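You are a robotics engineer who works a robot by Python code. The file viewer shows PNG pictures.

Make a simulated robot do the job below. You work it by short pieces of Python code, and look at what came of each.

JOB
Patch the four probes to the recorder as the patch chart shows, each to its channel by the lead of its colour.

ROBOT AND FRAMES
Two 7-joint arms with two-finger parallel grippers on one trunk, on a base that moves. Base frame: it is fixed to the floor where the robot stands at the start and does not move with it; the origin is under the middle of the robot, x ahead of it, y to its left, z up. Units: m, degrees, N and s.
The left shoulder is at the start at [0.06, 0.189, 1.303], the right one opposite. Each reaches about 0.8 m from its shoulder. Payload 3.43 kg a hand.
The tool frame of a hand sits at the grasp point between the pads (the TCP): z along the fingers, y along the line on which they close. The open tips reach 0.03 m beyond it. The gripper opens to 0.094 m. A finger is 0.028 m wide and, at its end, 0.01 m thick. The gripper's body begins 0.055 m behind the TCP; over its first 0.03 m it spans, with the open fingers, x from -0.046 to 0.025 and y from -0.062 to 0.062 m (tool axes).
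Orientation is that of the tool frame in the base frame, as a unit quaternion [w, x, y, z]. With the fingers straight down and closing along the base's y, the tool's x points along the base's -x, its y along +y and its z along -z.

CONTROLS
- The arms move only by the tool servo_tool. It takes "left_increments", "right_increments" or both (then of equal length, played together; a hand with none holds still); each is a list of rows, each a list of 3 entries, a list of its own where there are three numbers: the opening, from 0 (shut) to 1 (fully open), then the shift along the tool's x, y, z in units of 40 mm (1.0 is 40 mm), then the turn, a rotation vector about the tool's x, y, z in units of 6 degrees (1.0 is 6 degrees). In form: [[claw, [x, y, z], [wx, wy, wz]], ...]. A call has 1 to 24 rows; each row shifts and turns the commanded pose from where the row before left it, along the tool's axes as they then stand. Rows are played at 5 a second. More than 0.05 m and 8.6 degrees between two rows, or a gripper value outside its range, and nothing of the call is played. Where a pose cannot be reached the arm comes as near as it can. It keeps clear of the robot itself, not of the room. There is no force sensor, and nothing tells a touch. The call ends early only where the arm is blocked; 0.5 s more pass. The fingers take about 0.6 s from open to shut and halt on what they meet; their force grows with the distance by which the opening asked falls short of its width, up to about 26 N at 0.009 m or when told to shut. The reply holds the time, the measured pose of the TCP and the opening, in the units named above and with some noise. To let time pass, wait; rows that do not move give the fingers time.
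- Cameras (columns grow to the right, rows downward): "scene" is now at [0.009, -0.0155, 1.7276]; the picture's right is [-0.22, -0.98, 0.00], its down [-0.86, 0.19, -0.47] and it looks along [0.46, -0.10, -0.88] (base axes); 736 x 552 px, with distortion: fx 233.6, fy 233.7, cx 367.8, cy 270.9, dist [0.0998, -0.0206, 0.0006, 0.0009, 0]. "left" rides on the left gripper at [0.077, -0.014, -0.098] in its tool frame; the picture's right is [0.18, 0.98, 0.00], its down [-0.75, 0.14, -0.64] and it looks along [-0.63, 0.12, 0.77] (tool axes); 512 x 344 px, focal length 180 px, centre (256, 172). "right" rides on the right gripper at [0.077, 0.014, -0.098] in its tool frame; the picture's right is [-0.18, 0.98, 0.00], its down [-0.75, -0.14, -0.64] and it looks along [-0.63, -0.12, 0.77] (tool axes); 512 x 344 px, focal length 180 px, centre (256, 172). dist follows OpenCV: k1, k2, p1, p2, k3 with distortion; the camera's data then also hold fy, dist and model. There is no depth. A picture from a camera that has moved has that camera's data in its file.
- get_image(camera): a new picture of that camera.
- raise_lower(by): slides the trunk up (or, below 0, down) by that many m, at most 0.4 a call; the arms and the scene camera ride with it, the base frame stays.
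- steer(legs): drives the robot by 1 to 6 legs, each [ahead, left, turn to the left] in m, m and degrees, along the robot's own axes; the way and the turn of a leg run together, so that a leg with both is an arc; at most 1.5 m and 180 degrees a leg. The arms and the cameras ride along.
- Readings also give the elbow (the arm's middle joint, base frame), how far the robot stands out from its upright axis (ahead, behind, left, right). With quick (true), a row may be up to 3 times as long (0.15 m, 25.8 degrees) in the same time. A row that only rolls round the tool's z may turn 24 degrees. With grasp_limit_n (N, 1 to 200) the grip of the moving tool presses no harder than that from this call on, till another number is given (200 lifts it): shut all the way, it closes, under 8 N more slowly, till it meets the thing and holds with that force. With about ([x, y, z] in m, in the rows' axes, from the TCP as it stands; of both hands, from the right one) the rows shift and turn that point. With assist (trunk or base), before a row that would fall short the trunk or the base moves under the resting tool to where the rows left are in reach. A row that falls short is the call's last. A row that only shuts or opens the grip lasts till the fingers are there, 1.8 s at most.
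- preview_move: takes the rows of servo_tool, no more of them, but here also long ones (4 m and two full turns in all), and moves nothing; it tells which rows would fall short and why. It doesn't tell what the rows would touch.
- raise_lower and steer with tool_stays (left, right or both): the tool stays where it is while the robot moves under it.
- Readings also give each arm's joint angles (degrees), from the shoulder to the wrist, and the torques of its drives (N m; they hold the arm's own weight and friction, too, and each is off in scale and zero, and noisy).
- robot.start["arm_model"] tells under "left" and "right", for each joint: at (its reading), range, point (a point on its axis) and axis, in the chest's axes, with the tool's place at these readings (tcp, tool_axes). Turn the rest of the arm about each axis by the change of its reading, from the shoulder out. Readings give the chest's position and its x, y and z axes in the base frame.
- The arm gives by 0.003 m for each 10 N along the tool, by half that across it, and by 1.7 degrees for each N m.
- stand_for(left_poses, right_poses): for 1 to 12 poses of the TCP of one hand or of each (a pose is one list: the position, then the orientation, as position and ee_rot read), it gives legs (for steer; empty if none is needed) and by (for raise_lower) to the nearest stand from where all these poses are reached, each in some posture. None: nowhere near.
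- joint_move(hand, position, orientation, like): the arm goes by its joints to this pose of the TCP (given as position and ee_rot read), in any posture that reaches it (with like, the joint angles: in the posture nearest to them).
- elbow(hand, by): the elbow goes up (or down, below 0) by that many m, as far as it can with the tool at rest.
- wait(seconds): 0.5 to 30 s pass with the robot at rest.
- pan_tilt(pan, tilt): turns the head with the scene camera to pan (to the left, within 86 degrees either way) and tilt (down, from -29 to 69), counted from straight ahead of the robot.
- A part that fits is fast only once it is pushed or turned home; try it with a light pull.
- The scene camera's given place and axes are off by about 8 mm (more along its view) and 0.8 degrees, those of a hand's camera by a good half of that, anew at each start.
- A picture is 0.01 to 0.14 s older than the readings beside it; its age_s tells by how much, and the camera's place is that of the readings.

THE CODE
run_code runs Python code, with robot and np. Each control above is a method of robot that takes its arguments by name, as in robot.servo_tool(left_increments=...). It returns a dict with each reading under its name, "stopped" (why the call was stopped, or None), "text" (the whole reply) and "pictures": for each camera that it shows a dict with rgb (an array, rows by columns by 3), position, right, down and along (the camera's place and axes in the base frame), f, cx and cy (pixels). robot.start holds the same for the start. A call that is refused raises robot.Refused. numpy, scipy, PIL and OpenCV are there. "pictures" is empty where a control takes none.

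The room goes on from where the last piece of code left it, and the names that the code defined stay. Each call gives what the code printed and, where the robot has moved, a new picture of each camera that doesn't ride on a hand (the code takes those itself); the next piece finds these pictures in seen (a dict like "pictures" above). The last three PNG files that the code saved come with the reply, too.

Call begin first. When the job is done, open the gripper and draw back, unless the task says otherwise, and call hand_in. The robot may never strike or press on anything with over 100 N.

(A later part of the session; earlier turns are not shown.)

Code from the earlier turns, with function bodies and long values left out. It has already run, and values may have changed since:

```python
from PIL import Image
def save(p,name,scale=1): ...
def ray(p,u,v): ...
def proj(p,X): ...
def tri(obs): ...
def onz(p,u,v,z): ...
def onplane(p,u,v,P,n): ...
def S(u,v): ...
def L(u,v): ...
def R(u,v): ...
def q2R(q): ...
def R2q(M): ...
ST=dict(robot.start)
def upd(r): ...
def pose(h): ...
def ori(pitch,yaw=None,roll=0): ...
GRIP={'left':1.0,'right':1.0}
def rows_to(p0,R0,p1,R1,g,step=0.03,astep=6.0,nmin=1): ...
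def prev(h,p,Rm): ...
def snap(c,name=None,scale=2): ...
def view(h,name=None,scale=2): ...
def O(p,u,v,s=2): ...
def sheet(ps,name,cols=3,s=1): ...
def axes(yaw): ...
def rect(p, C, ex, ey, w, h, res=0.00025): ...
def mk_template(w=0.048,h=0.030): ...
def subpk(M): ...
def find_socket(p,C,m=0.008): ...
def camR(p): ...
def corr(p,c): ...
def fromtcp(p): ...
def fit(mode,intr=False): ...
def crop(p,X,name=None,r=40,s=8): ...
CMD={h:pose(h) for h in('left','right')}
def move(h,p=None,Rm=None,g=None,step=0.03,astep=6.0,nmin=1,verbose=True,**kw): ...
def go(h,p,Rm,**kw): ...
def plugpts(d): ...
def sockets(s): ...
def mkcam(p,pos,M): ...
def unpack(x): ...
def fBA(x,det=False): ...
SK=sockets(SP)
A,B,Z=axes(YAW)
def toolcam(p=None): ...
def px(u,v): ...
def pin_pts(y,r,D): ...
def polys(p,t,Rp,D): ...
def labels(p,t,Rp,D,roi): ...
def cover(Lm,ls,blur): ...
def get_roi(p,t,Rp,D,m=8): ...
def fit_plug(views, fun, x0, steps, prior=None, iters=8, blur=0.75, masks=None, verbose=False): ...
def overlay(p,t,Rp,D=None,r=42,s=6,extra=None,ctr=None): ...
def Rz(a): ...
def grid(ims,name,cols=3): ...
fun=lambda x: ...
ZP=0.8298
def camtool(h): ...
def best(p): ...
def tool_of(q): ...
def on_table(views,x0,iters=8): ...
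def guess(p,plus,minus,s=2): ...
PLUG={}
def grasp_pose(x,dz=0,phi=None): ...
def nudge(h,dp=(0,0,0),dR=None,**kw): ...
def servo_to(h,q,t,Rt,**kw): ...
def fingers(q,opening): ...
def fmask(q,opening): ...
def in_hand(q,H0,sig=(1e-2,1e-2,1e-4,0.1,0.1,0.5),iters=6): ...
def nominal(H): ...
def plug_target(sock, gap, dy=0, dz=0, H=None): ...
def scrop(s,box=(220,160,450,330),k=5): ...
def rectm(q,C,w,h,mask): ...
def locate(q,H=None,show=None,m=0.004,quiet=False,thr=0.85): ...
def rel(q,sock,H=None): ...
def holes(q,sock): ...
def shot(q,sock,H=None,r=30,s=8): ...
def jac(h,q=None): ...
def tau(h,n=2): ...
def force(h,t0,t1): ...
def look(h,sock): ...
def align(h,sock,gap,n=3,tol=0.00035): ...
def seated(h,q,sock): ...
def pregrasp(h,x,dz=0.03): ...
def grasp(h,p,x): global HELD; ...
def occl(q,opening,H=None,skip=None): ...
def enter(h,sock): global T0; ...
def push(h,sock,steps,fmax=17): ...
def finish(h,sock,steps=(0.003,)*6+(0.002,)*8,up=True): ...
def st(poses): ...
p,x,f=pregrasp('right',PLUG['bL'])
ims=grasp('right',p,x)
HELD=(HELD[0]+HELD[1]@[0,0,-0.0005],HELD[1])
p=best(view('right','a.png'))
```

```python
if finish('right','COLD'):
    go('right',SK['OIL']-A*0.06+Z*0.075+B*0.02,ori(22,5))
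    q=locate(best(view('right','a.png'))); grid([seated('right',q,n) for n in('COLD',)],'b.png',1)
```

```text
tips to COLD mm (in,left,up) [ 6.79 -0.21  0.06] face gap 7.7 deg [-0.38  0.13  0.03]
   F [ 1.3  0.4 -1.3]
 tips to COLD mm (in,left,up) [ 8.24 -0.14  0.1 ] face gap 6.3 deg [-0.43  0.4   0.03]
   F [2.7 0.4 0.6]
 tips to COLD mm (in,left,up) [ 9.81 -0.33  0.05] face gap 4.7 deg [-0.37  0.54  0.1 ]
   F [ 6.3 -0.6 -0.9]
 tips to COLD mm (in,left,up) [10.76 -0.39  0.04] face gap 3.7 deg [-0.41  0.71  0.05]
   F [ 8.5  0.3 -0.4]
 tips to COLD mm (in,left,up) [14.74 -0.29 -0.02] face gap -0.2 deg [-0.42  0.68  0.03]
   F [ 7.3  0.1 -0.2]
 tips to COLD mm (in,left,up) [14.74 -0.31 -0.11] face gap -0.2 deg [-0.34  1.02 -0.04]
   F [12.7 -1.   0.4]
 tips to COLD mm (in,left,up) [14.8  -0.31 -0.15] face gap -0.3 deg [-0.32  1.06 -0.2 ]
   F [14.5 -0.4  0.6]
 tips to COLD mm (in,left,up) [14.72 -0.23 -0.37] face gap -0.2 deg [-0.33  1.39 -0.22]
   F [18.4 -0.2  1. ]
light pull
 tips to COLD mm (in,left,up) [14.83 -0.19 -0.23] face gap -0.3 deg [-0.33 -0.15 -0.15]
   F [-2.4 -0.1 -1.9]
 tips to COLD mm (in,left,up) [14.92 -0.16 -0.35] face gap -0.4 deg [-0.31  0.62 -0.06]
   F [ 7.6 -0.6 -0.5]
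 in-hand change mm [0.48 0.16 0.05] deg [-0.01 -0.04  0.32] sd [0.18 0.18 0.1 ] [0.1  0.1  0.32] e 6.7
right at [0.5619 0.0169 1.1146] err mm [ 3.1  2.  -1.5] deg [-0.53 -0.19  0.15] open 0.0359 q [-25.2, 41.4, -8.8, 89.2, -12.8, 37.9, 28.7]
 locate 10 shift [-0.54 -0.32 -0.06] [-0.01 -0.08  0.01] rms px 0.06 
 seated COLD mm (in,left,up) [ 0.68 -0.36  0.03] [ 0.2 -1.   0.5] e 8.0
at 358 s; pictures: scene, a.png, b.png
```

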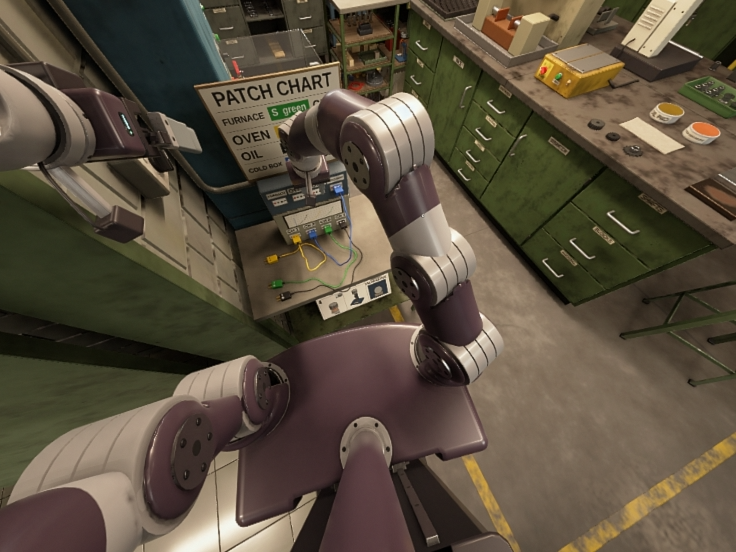

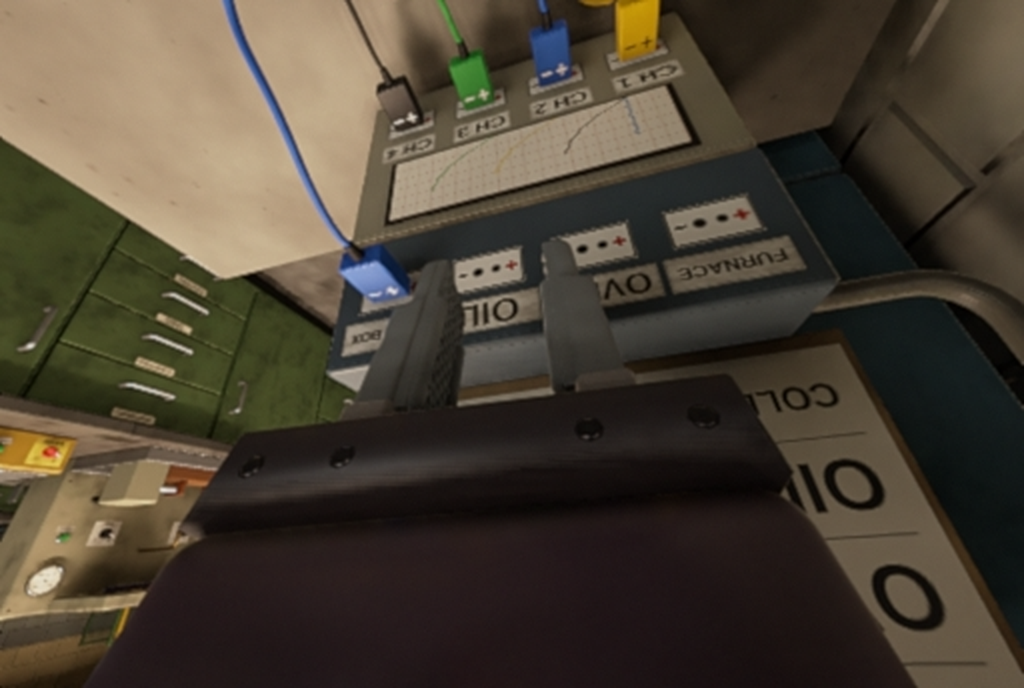

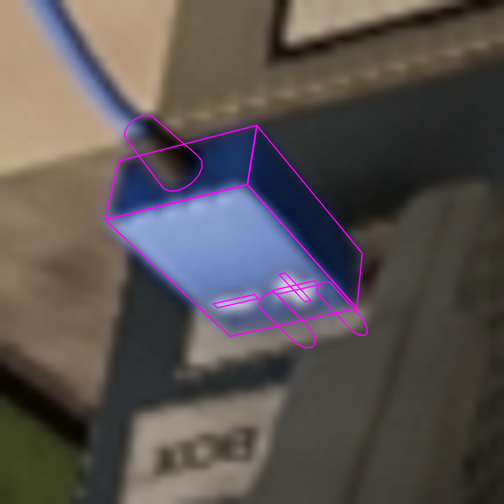

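```python
go('right',[0.47,0.12,1.05],ori(22,35))
go('right',[0.39,0.17,0.95],ori(22,90))
p,x,f=pregrasp('right',PLUG['kL']); grid([overlay(p,*f,r=36,s=7)],'b.png',1); save(p,'a.png',2)
```

```text
right at [0.4708 0.1204 1.0504] err mm [0.8 0.4 0.4] deg [-0.57  0.05  0.12] open 0.0359 q [-37.4, 39.8, -2.6, 98.9, -3.4, 22.2, 5.0]
right at [0.3907 0.1716 0.9478] err mm [ 0.7  1.6 -2.2] deg [-0.16 -0.17  0.05] open 0.0359 q [-40.5, 45.9, 10.9, 92.2, 46.0, 22.9, -91.1]
right at [0.3811 0.1773 0.8864] err mm [ 1.2  1.5 -2.6] deg [-0.25  0.13  0.01] open 0.0343 q [-41.0, 53.9, 15.2, 83.7, 51.1, 24.2, -105.8]
[ 0.3747  0.2061 99.2708  0.8298] 6.306845429746977
at 363 s; pictures: scene, b.png, a.png
```

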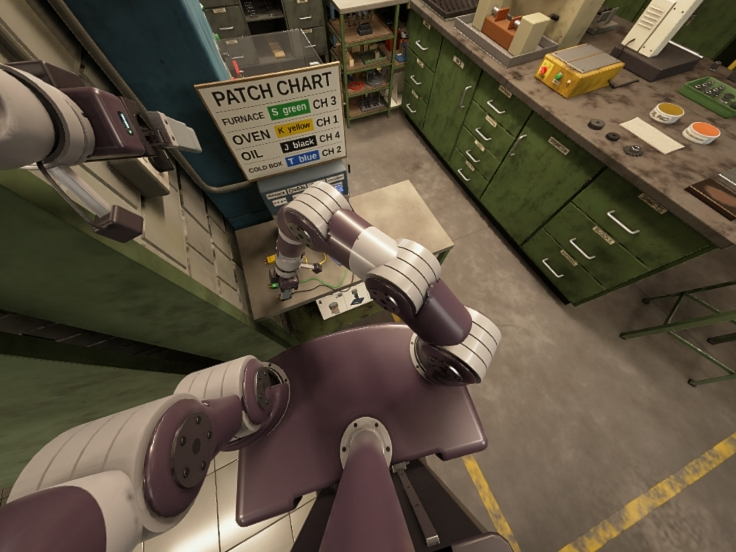

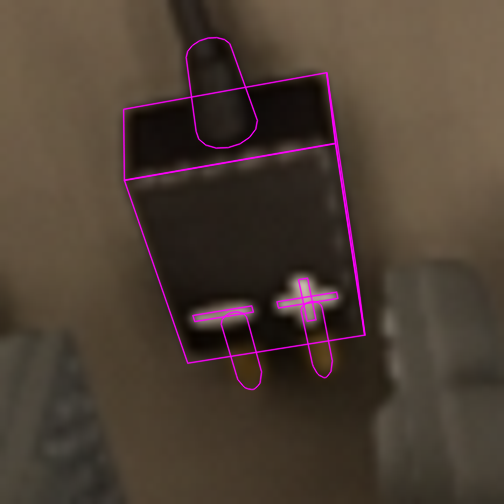

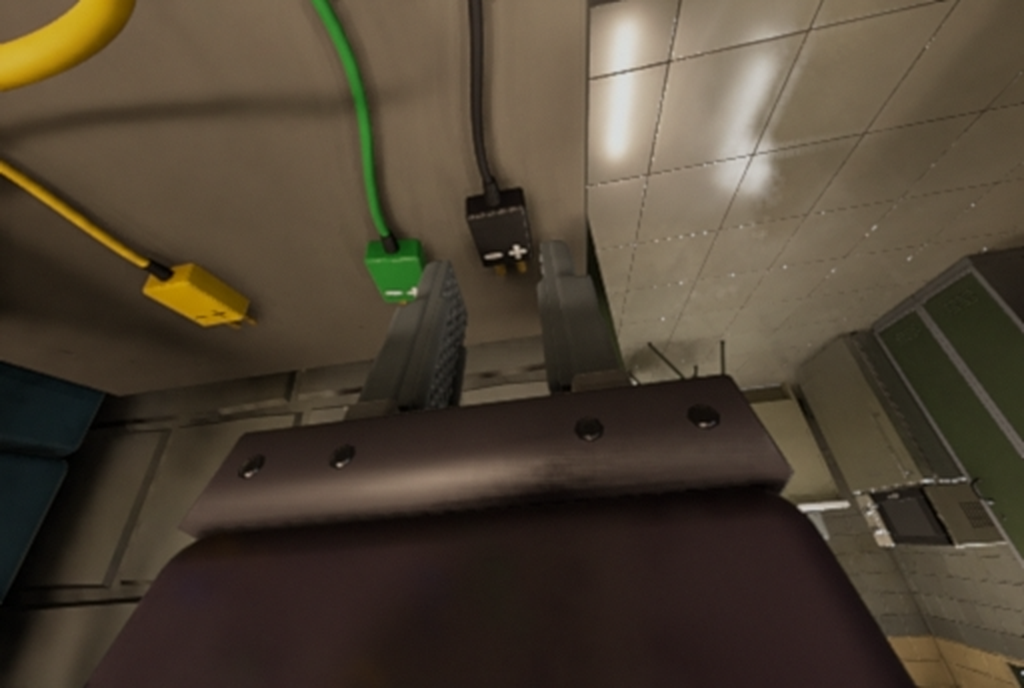

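```python
ims=grasp('right',p,x); grid(ims,'b.png')
HELD=nominal(HELD); HELD=(HELD[0]+HELD[1]@[0,0,-0.0005],HELD[1])
go('right',[0.38,0.12,1.00],ori(22,65),step=0.012)
p=best(view('right','a.png')); _=in_hand(p,HELD)
Image.fromarray(scrop(snap('scene'),(240,170,400,330),6)).save('c.png')
```

```text
[ 0.3743  0.205  98.9277  0.8298] e 6.6 plug in tool [-0.0137  0.0009  0.0511] [0.3806 0.1737 0.872 ]
[ 0.3745  0.2059 99.2901  0.8298] e 5.9 plug in tool [-0.0186  0.0004  0.0387] [0.3797 0.1748 0.8589]
right at [0.3804 0.1757 0.8593] err mm [ 3.3  0.9 -1.8] deg [-0.53  0.    0.19] open 0.0249 q [-41.0, 55.8, 18.6, 81.1, 57.0, 21.9, -111.0]
z 0.8588711394808042 0.8590647612227895
 in-hand change mm [0.58 0.51 0.01] deg [0.   0.01 0.11] sd [0.16 0.16 0.1 ] [0.1  0.1  0.35] e 5.8
 in-hand change mm [-0.15  0.33 -0.01] deg [0.   0.02 0.35] sd [0.18 0.18 0.1 ] [0.1  0.1  0.36] e 6.1
[-0.019   0.0008  0.039 ] 0.0249
right at [0.3827 0.1205 0.999 ] err mm [ 2.7  0.5 -1. ] deg [-0.25 -0.16  0.  ] open 0.0249 q [-39.6, 32.4, 9.8, 109.8, 48.7, 12.0, -71.9]
 in-hand change mm [1.01 0.12 0.01] deg [ 0.    0.01 -0.45] sd [0.14 0.11 0.09] [0.1  0.1  0.27] e 5.6
at 372 s; pictures: scene, b.png, a.png, c.png
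```

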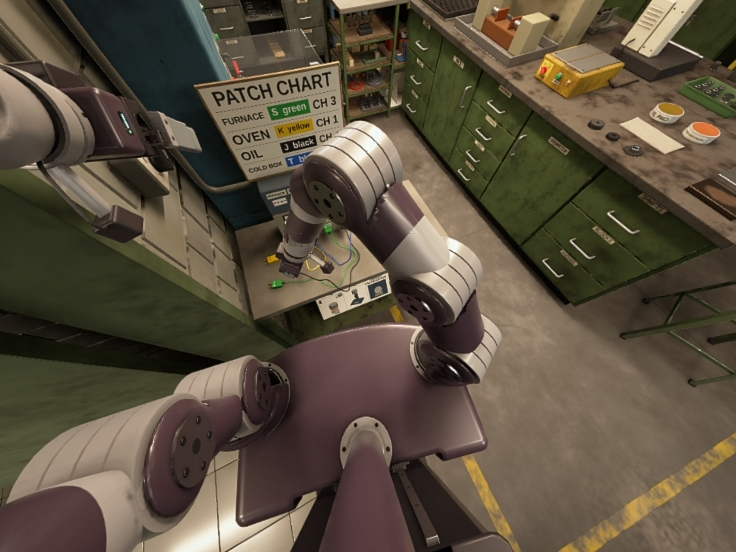

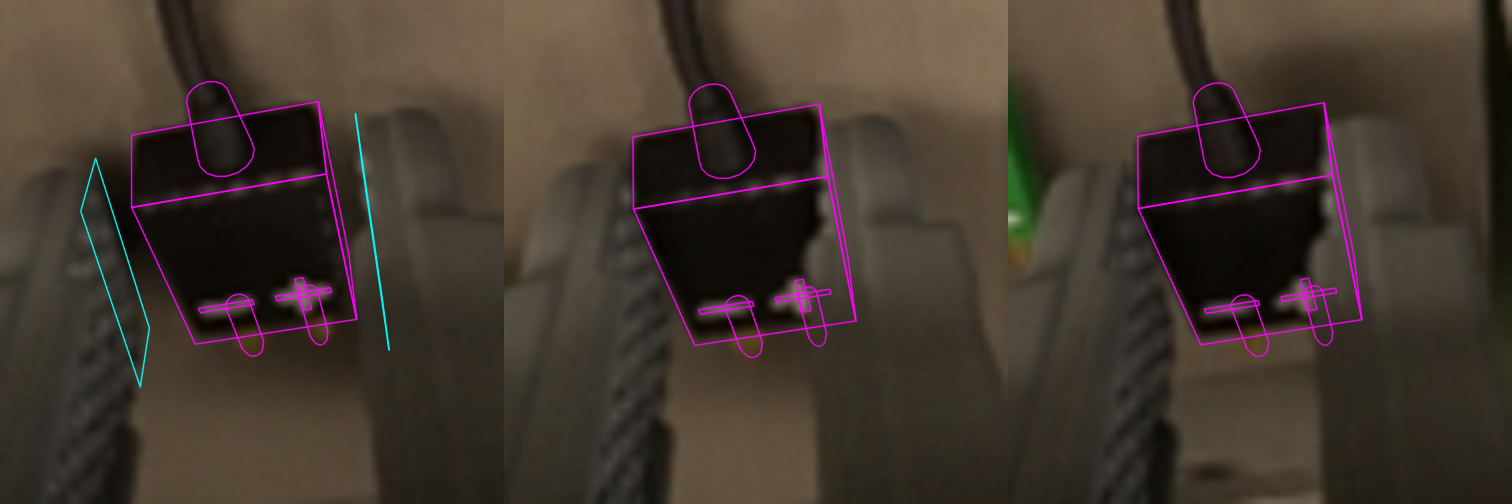

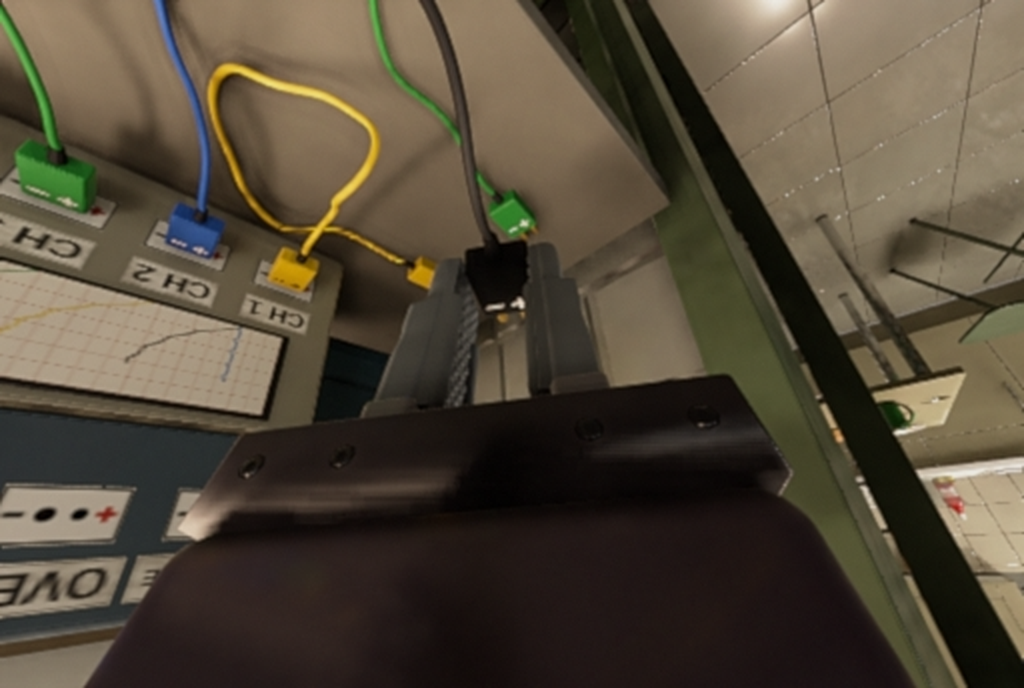

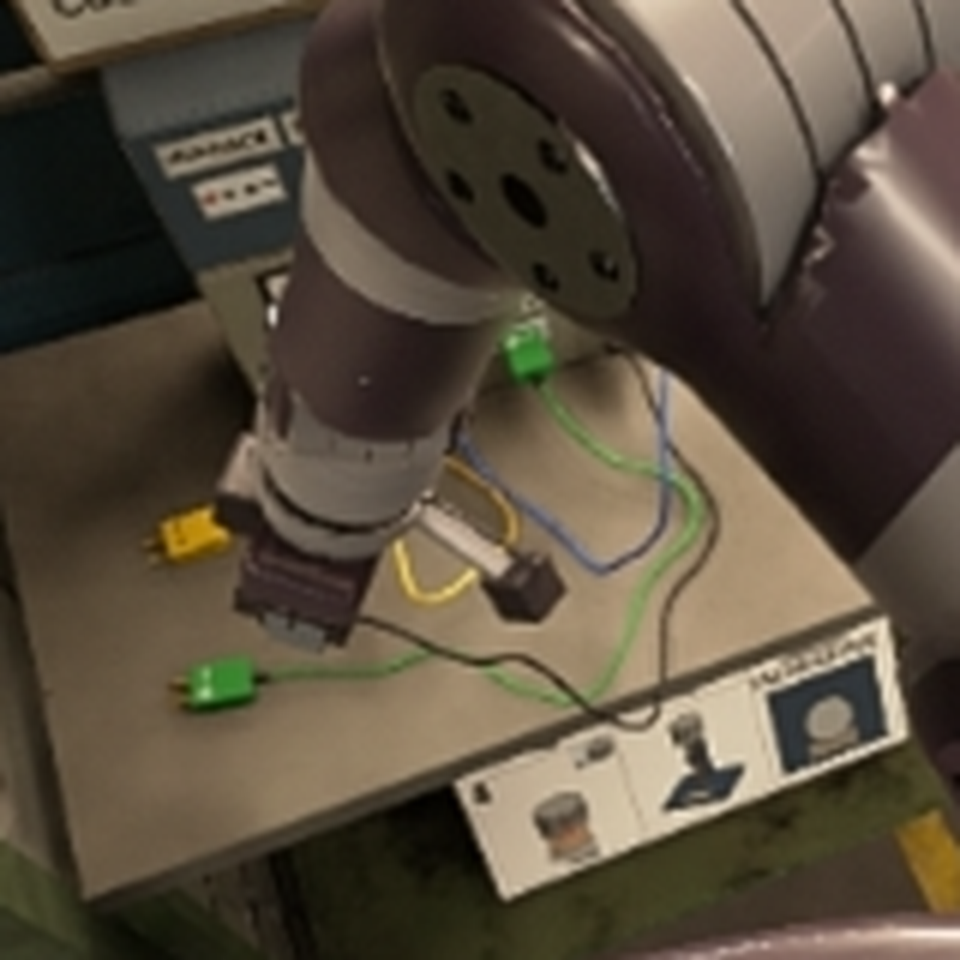

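```python
go('right',*plug_target('OIL',0.10,dy=0.03,dz=0.0),step=0.018)
go('right',*plug_target('OIL',0.04,dz=0.008),step=0.015)
p=best(view('right','a.png')); Image.fromarray(scrop(snap('scene'),(240,170,400,330),6)).save('c.png')
```

```text
right at [0.4884 0.0101 1.0715] err mm [ 2.3 -2.   0.7] deg [-0.31 -0.18  0.09] open 0.0249 q [-28.0, 34.1, -6.8, 110.9, -18.5, 21.9, 33.7]
right at [ 0.5516 -0.0057  1.0777] err mm [ 1.1  1.2 -1.1] deg [-0.23 -0.29  0.34] open 0.0249 q [-22.2, 41.7, -9.2, 97.9, -9.8, 28.5, 19.5]
at 377 s; pictures: scene, a.png, c.png
```

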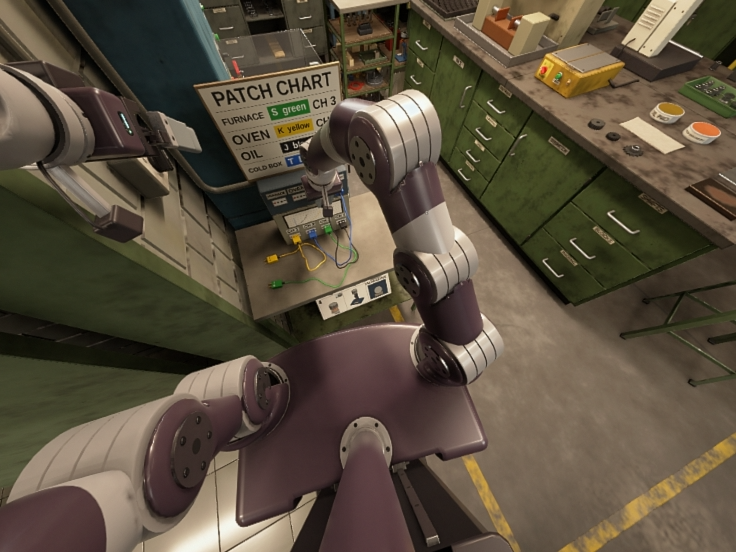

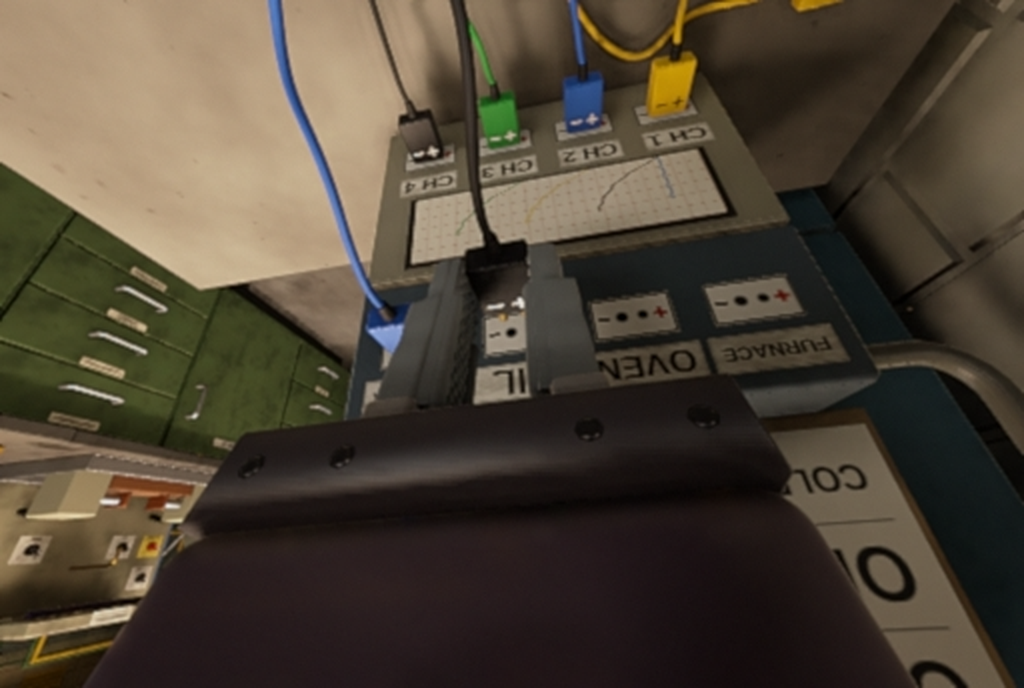

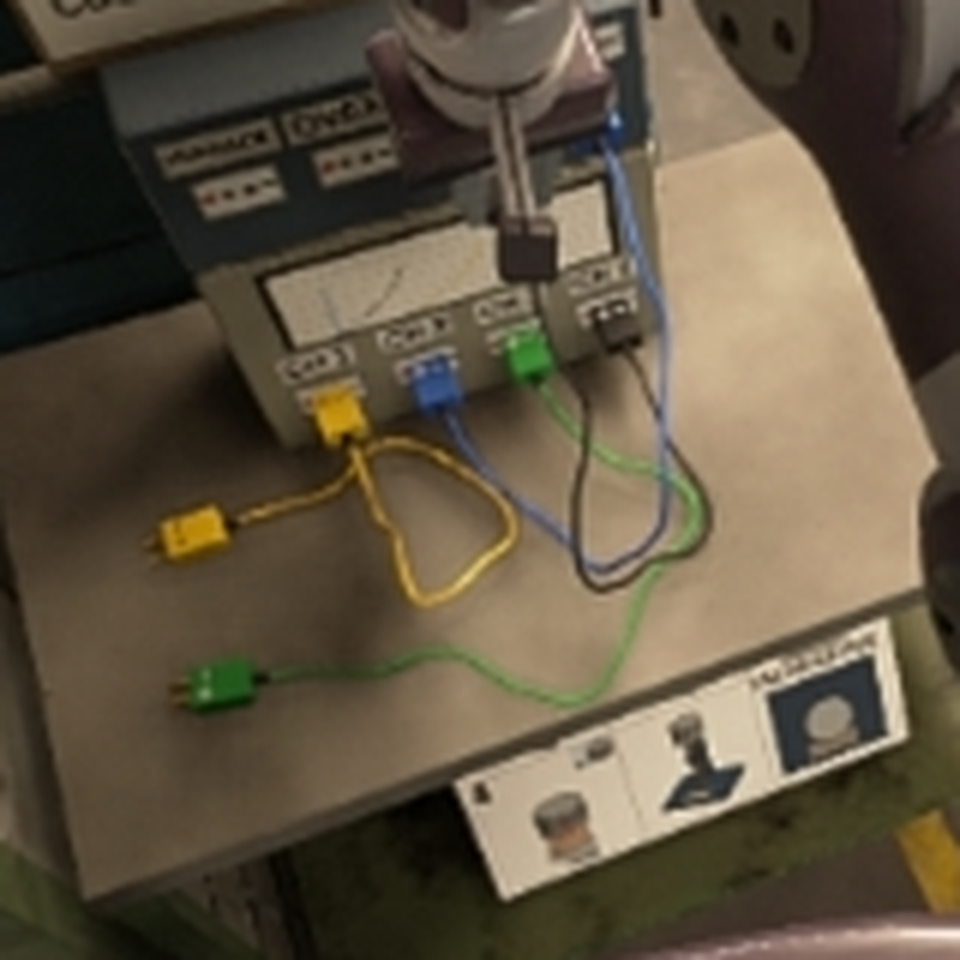

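```python
grid(enter('right','OIL'),'a.png')
```

```text
locate 11 shift [-0.31 -0.13 -0.19] [ 0.05 -0.06  0.04] rms px 0.06 
 tips to OIL mm (in,left,up) [-24.02   0.25   6.81] face gap 38.5 deg [-0.34 -0.16  0.19]
 locate 9 shift [0.04 0.28 0.33] [ 0.05 -0.06  0.04] rms px 0.06 
 tips to OIL mm (in,left,up) [-7.35 -0.42 -0.14] face gap 21.8 deg [ 0.08 -0.14 -0.26]
 in-hand change mm [-1.6   0.71  0.04] deg [-0.01 -0.02  0.49] sd [0.13 0.15 0.1 ] [0.1  0.1  0.25] e 7.7
 locate 10 shift [-1.19 -0.47 -1.18] [-0.02 -0.05  0.03] rms px 0.06 
 tips to OIL mm (in,left,up) [-1.    0.29 -0.24] face gap 15.5 deg [0.04 0.11 0.24]
 locate 9 shift [-0.82 -0.35 -0.13] [-0.04 -0.07  0.04] rms px 0.06 
 tips to OIL mm (in,left,up) [-2.5  -0.48 -0.23] face gap 17.0 deg [0.04 0.09 0.24]
 locate 10 shift [-0.71 -0.22 -0.08] [ 0.05 -0.02  0.02] rms px 0.07 
 tips to OIL mm (in,left,up) [-1.74  0.9   0.59] face gap 16.2 deg [ 0.03  0.14 -0.25]
 locate 10 shift [-0.01  0.21 -0.08] [ 0.03 -0.07  0.1 ] rms px 0.06 
 tips to OIL mm (in,left,up) [1.44 0.28 1.36] face gap 13.1 deg [ 0.   -0.   -0.34]
 F [ 0.4  0.6 -1.9]
 locate 10 shift [ 0.4  -0.34 -0.77] [ 0.01 -0.03  0.07] rms px 0.06 
 tips to OIL mm (in,left,up) [3.07 0.04 1.36] face gap 11.4 deg [ 0.02  0.06 -0.26]
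 F [ 2.1 -0.2 -2. ]
 in-hand change mm [ 1.04  0.24 -0.03] deg [0.01 0.01 0.22] sd [0.15 0.13 0.09] [0.1  0.1  0.31] e 7.1
at 388 s; pictures: scene, a.png
```

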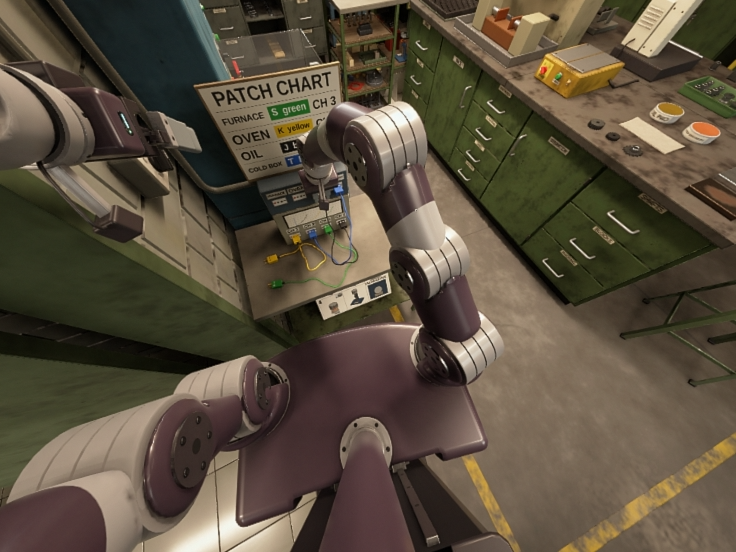

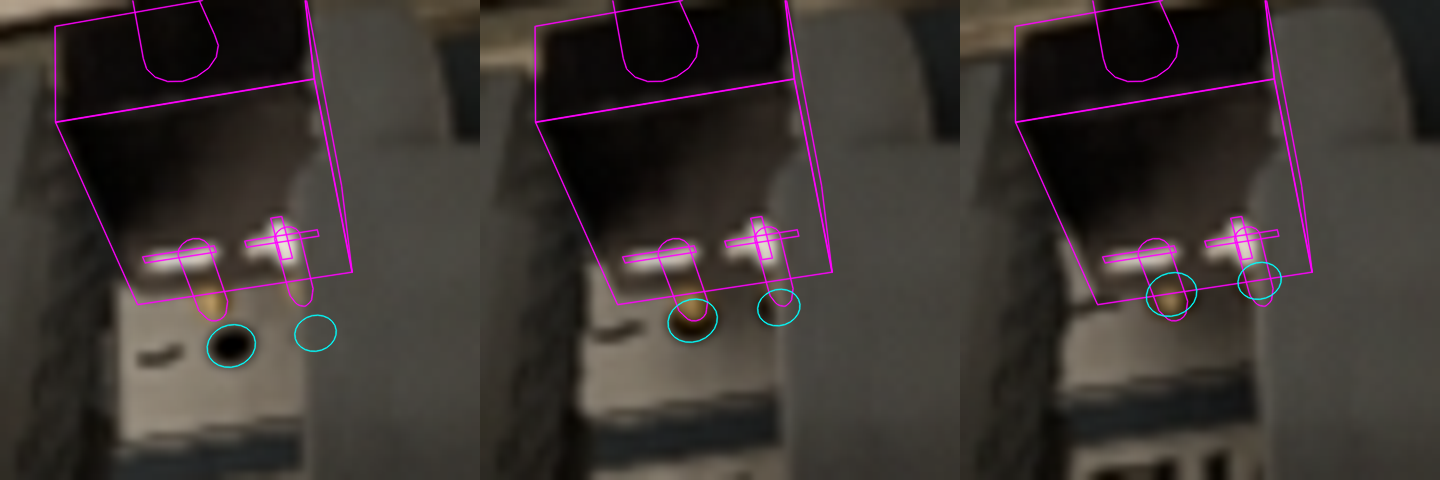

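```python
if finish('right','OIL'):
    go('right',SK['OVEN']-A*0.06+Z*0.075+B*0.035,ori(22,5))
    q=locate(best(view('right','a.png'))); grid([seated('right',q,n) for n in('OIL','COLD')],'b.png',2)
```

```text
tips to OIL mm (in,left,up) [ 6.31 -0.29  1.31] face gap 8.2 deg [ 0.02  0.17 -0.19]
   F [ 2.  -0.3 -1.1]
 tips to OIL mm (in,left,up) [ 7.56 -0.2   1.31] face gap 6.9 deg [-0.03  0.32 -0.26]
   F [ 4.7 -0.1 -1.6]
 tips to OIL mm (in,left,up) [ 8.66 -0.23  1.29] face gap 5.8 deg [-0.02  0.35 -0.23]
   F [ 7.3 -0.4 -2.8]
 tips to OIL mm (in,left,up) [12.46 -0.08  1.24] face gap 2.0 deg [-0.06  0.36 -0.28]
   F [ 6.4  0.2 -2.2]
 tips to OIL mm (in,left,up) [13.21 -0.    1.22] face gap 1.3 deg [-0.07  0.48 -0.32]
   F [ 8.8  0.1 -2.2]
 tips to OIL mm (in,left,up) [13.2   0.02  0.98] face gap 1.3 deg [-0.08  0.91 -0.28]
   F [14.8 -0.1 -1.4]
 tips to OIL mm (in,left,up) [13.3   0.08  0.69] face gap 1.2 deg [-0.12  1.18 -0.29]
   F [17.2  0.6 -1.2]
light pull
 tips to OIL mm (in,left,up) [13.2   0.06  0.81] face gap 1.3 deg [-0.   -0.23 -0.29]
   F [-2.8  0.2 -2.7]
 tips to OIL mm (in,left,up) [13.39  0.13  0.69] face gap 1.1 deg [-0.03  0.66 -0.23]
   F [ 9.3 -1.2 -0.4]
 in-hand change mm [1.   0.47 0.01] deg [-0.01 -0.    0.3 ] sd [0.19 0.18 0.1 ] [0.1  0.1  0.38] e 6.5
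right at [0.5477 0.0931 1.1144] err mm [ 2.4  2.5 -1.7] deg [-0.22 -0.04 -0.26] open 0.0358 q [-33.7, 47.1, -11.3, 81.9, -15.4, 43.8, 38.2]
 locate 9 shift [-0.44 -0.9  -0.35] [ 0.02 -0.02 -0.01] rms px 0.04 
 seated OIL mm (in,left,up) [ 1.24 -0.35  0.05] [ 0.6 -1.7  1.2] e 7.7
 seated COLD mm (in,left,up) [-0.05 -0.43  0.1 ] [-0.6 -0.2  0.1] e 9.1
at 409 s; pictures: scene, a.png, b.png
```

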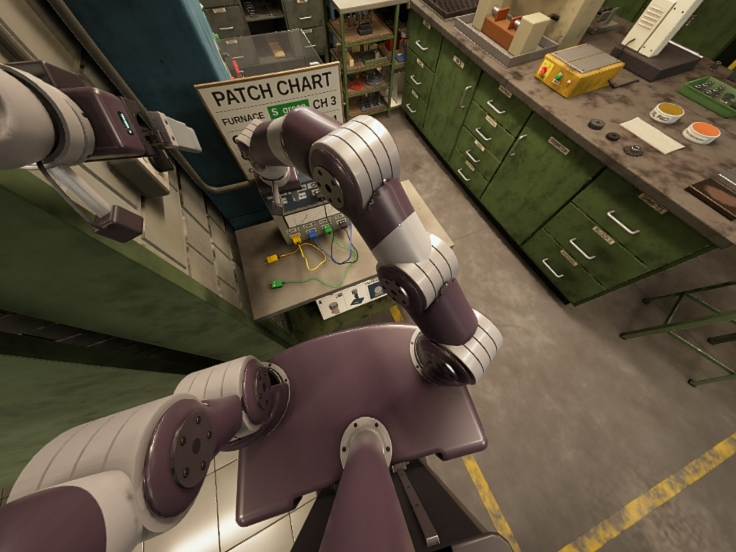

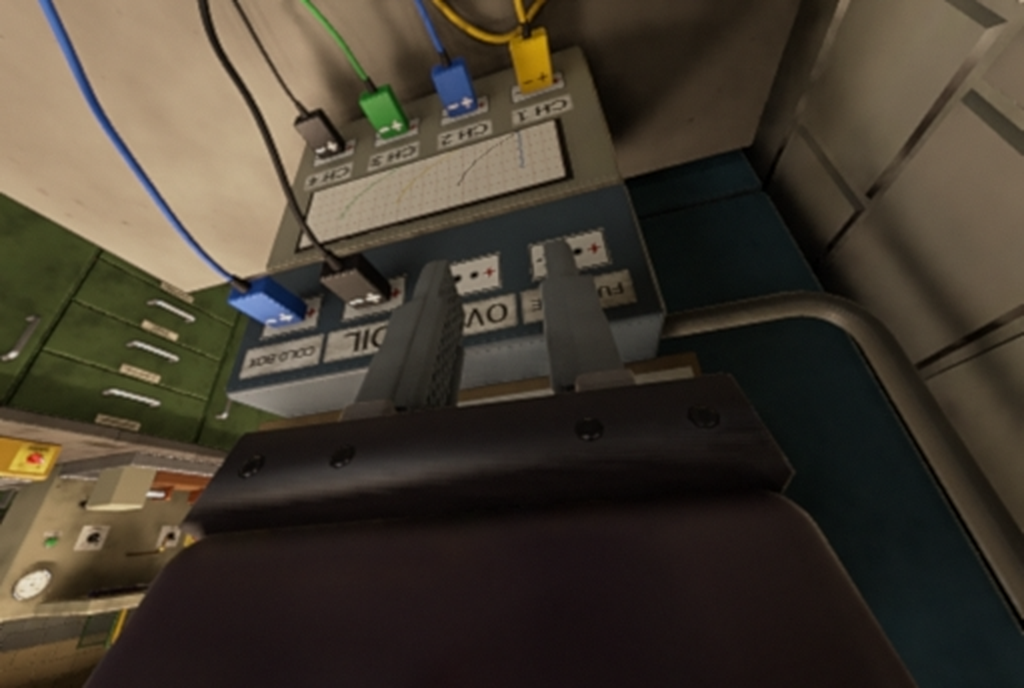

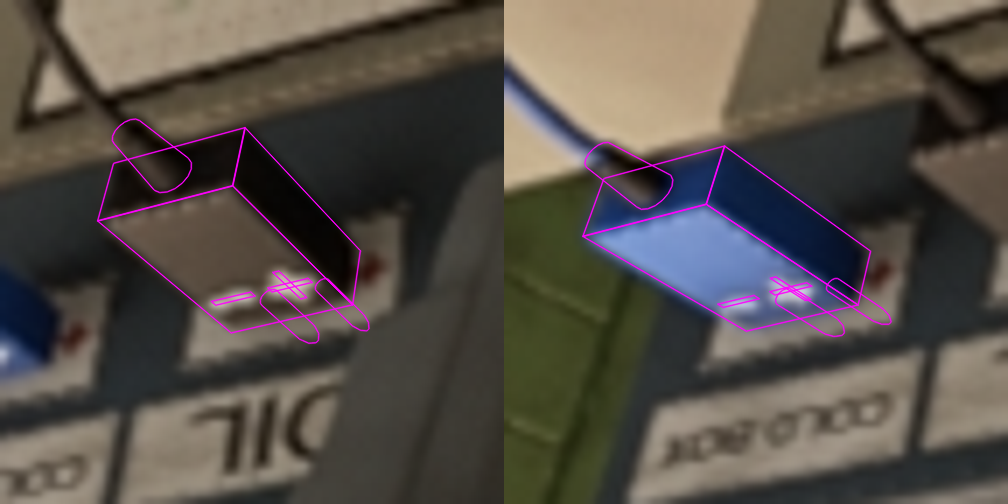

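```python
go('right',[0.47,0.08,1.14],ori(22,20))
pY=best(view('right')); xY,e,f=on_table([pY],PLUG['yL']); print(xY,e)
go('right',[0.46,-0.20,1.16],ori(22,20))
CMD['left']=pose('left')
go('left',[0.40,0.19,1.10],ori(5,30))
yl=PLUG['yL']; ctr=np.array([yl[0],yl[1],0])-Rz(yl[2])@[0.015,0,0]
GRIP['left']=0.45
go('left',[0.48,0.22,0.97],ori(0,92))
go('left',ctr+[0,0,0.90],ori(0,92),step=0.015)
r=upd(robot.wait(seconds=0.5)); pl=snap('left'); 
im=overlay(pl,np.r_[yl[:2],ZP],Rz(yl[2]),r=60,s=6); Image.fromarray(im).save('b.png'); save(pl,'a.png',2); print(ST['left_elbow'])
```

```text
right at [0.4721 0.0806 1.1388] err mm [ 2.1  0.6 -1.2] deg [-0.27 -0.19  0.25] open 0.0358 q [-35.6, 30.7, -8.1, 102.1, -10.5, 34.5, 22.8]
[  0.533    0.242  101.4775   0.8298] 5.957040265471805
right at [ 0.4649 -0.2004  1.1582] err mm [ 4.9 -0.4 -1.8] deg [-0.29 -0.08  0.25] open 0.0358 q [6.3, 13.9, -3.7, 118.0, 17.5, 33.1, -39.8]
left at [0.4046 0.191  1.0999] err mm [ 4.6  1.  -0.1] deg [-0.25 -0.04 -0.32] open 0.0939 q [-1.2, 16.9, -2.7, 123.6, -3.8, 37.8, 33.8]
left at [0.4823 0.218  0.9691] err mm [ 2.3 -2.  -0.9] deg [-0.24 -0.09 -0.38] open 0.0418 q [4.0, 43.4, 2.1, 102.1, 0.5, 32.2, 87.2]
left at [0.5402 0.2246 0.9013] err mm [ 3.3 -2.8  1.3] deg [-0.32 -0.01 -0.54] open 0.0418 q [4.3, 60.5, 0.6, 83.5, 0.5, 35.3, 86.9]
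[0.3548, 0.2111, 1.307]
at 421 s; pictures: scene, b.png, a.png
```

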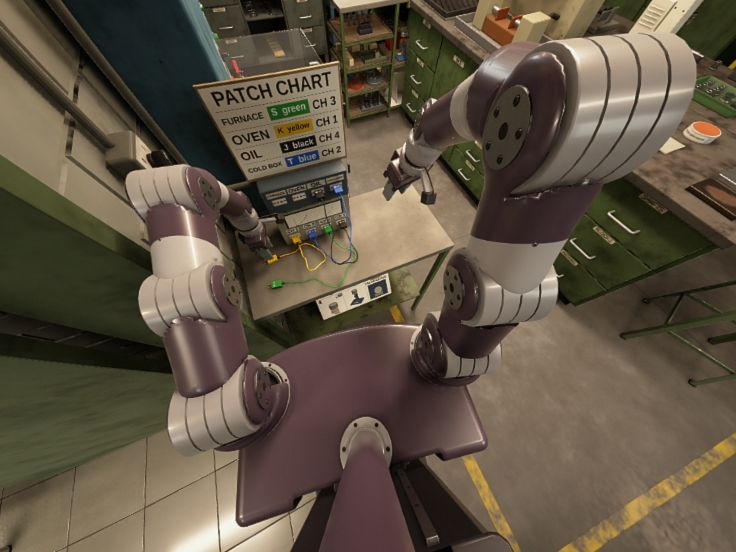

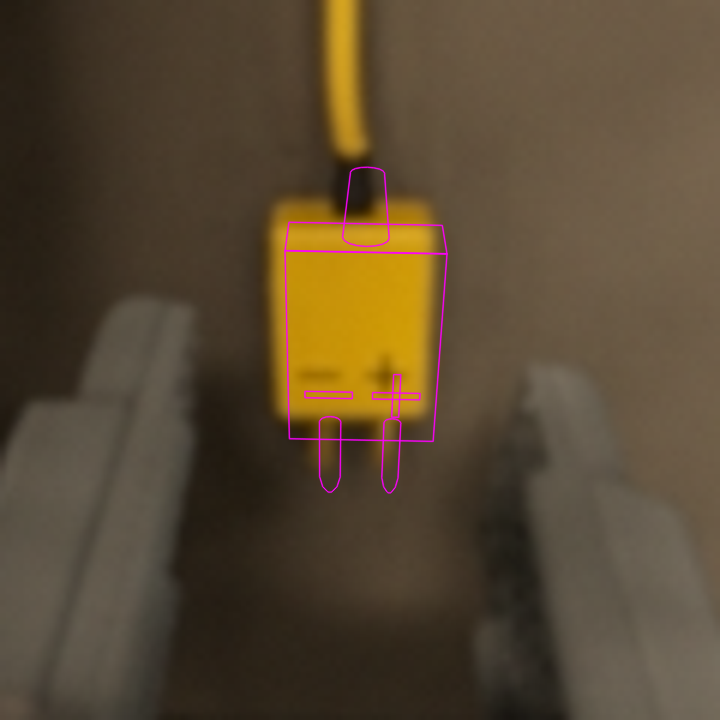

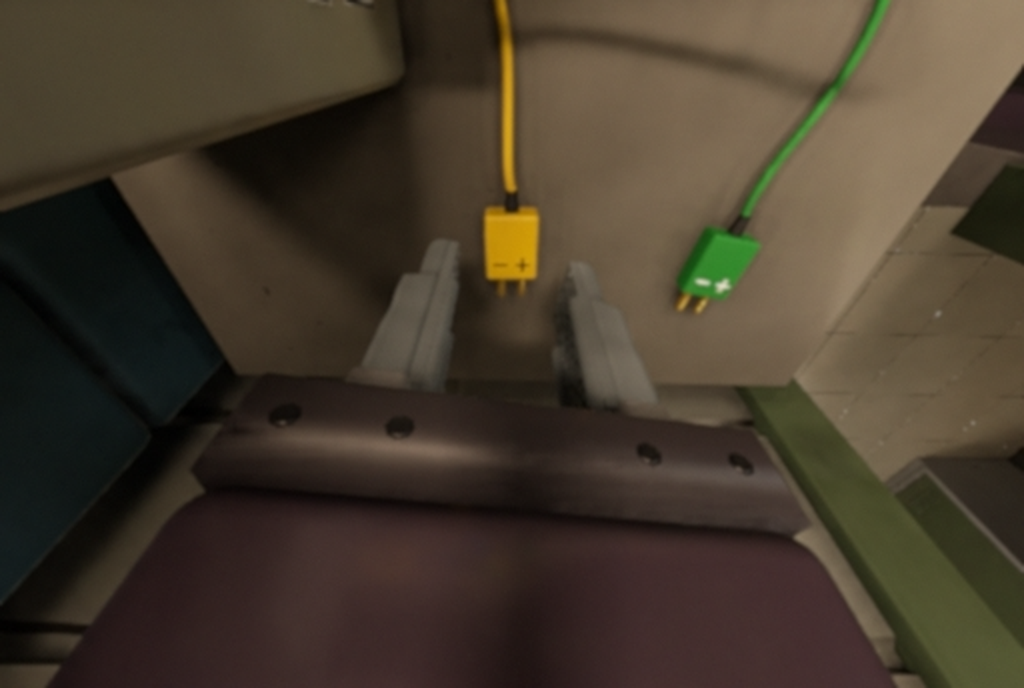

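```python
nudge('left',ctr+[0,0,0.872]-pose('left')[0],step=0.01)
upd(robot.wait(seconds=0.5)); print(pose('left')[0])
nudge('left',(ctr+[0,0,0.8585]-pose('left')[0]),step=0.005)
upd(robot.wait(seconds=0.5)); print(pose('left')[0]); ims=[crop(snap('left'),(256,140),r=50,s=5)[0]]
move('left',g=0.0,grasp_limit_n=12); upd(robot.wait(seconds=0.5)); print(ST['left_opening'])
ims.append(crop(snap('left'),(256,140),r=50,s=5)[0])
z0=CMD['left'][0][2]
nudge('left',[0,0,0.008],step=0.004)
nudge('left',np.array([0.482,0.198,0])-ctr,dR=Rz(-4),step=0.01)
nudge('left',[0,0,-0.0075],step=0.004)
ims.append(crop(snap('left'),(256,140),r=50,s=5)[0]); grid(ims,'b.png'); print(pose('left')[0]); snap('left','a.png');
```

```text
[0.5366 0.2271 0.8728]
[0.5382 0.2277 0.8575]
left at [0.5379 0.2274 0.8569] err mm [ 3.6 -3.2  0.7] deg [-0.33  0.16 -0.54] open 0.0255 q [4.7, 66.1, 2.1, 80.0, 0.5, 31.9, 86.4]
0.0255
[0.4815 0.1987 0.8577]
at 430 s; pictures: scene, b.png, a.png
```

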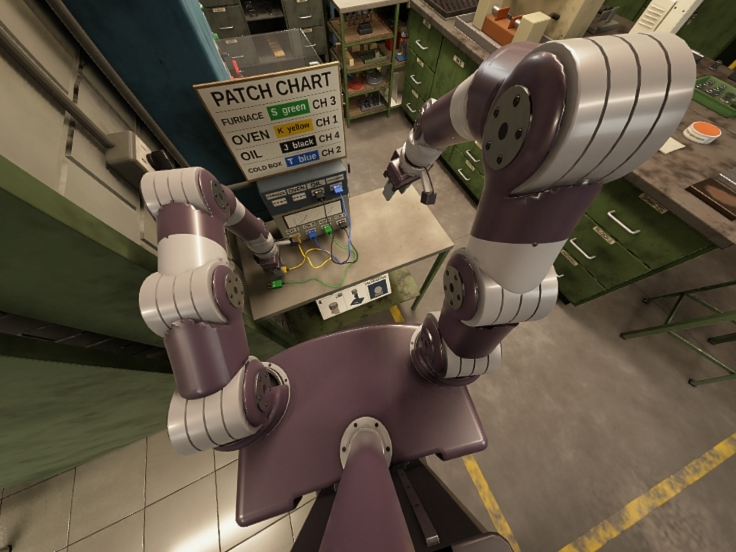

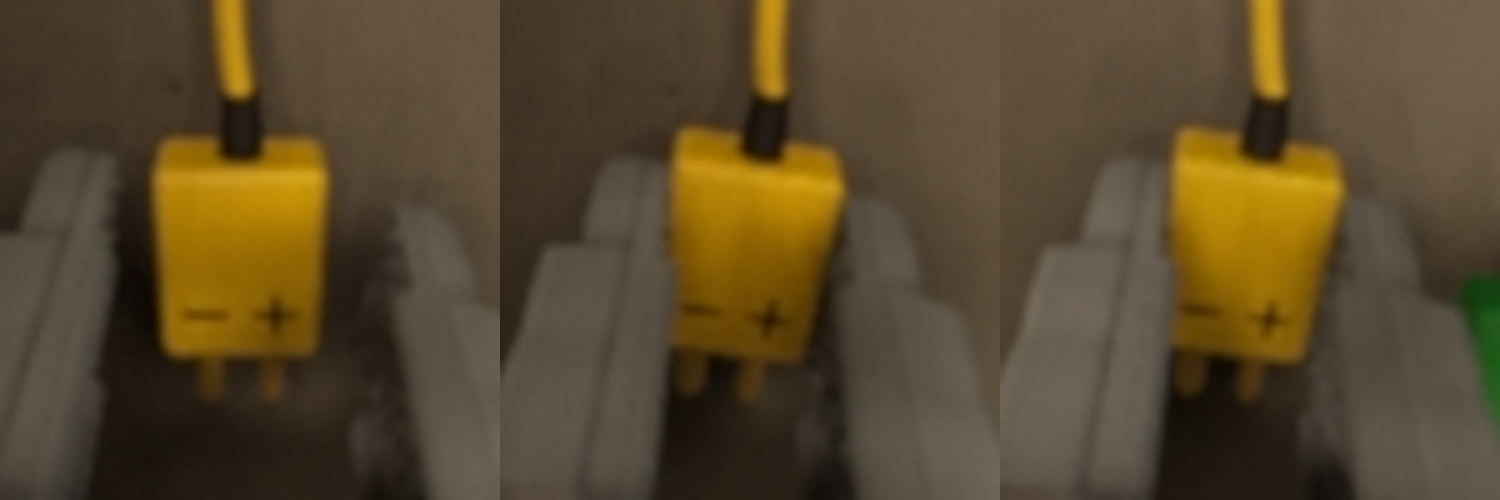

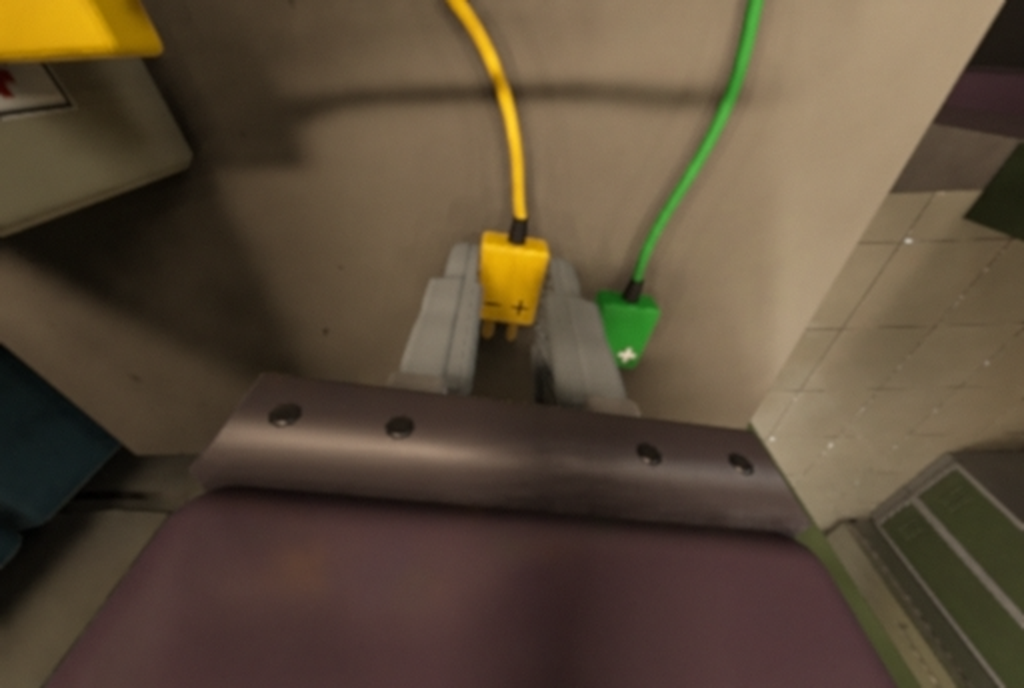

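```python
move('left',g=0.40,nmin=3)
nudge('left',[0,0,0.04],step=0.01); snap('left','c.png')
go('left',[0.45,0.20,1.0],ori(0,80))
go('left',[0.38,0.19,1.12],ori(5,20))
ok=go('left',[0.35,0.19,1.22],ori(25,0)) and go('left',[0.36,0.2,1.40],ori(50,0))
if ok:
    go('right',[0.45,0.06,1.13],ori(22,35))
    go('right',[0.46,0.17,0.98],ori(22,80))
    pY=best(view('right','a.png')); xY,e,f=on_table([pY],[0.4825,0.213,88],10); print(xY,e); grid([overlay(pY,*f,r=30,s=7)],'b.png',1)
```

```text
left at [0.4821 0.1981 0.8569] err mm [ 2.7 -3.1  0.2] deg [ 0.    0.   -0.11] open 0.0374 q [1.2, 57.3, 8.2, 93.9, 0.1, 20.5, 86.6]
left at [0.4542 0.1967 1.0001] err mm [ 4.2 -3.3  0.1] deg [-0.28 -0.38 -0.3 ] open 0.0374 q [1.5, 34.0, 5.6, 108.0, 0.7, 32.0, 77.6]
left at [0.3835 0.1873 1.122 ] err mm [ 3.5 -2.7  2. ] deg [-0.24 -0.28 -0.3 ] open 0.0374 q [-1.3, 8.5, 2.1, 124.0, -2.5, 40.5, 22.9]
left at [0.3502 0.1886 1.2198] err mm [ 0.2 -1.4 -0.2] deg [-0.45 -0.29 -0.1 ] open 0.0374 q [0.4, -14.2, -3.0, 134.6, 1.1, 37.3, -1.2]
left at [0.3616 0.199  1.4034] err mm [ 1.6 -1.   3.4] deg [-0.42 -0.05 -0.45] open 0.0374 q [5.0, -18.8, -19.2, 123.8, 6.2, 44.4, -7.7]
right at [0.4521 0.0608 1.1257] err mm [ 2.1  0.8 -4.3] deg [-0.4  -0.13  0.13] open 0.0358 q [-32.1, 24.1, -1.6, 107.1, 1.4, 28.6, -4.3]
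right at [0.4628 0.169  0.9775] err mm [ 2.8 -1.  -2.5] deg [-0.51 -0.14  0.3 ] open 0.0358 q [-36.1, 51.0, 4.1, 82.7, 30.8, 29.6, -69.5]
[ 0.4834  0.2121 90.1064  0.8298] 9.73376899960845
at 446 s; pictures: scene, c.png, a.png, b.png
```

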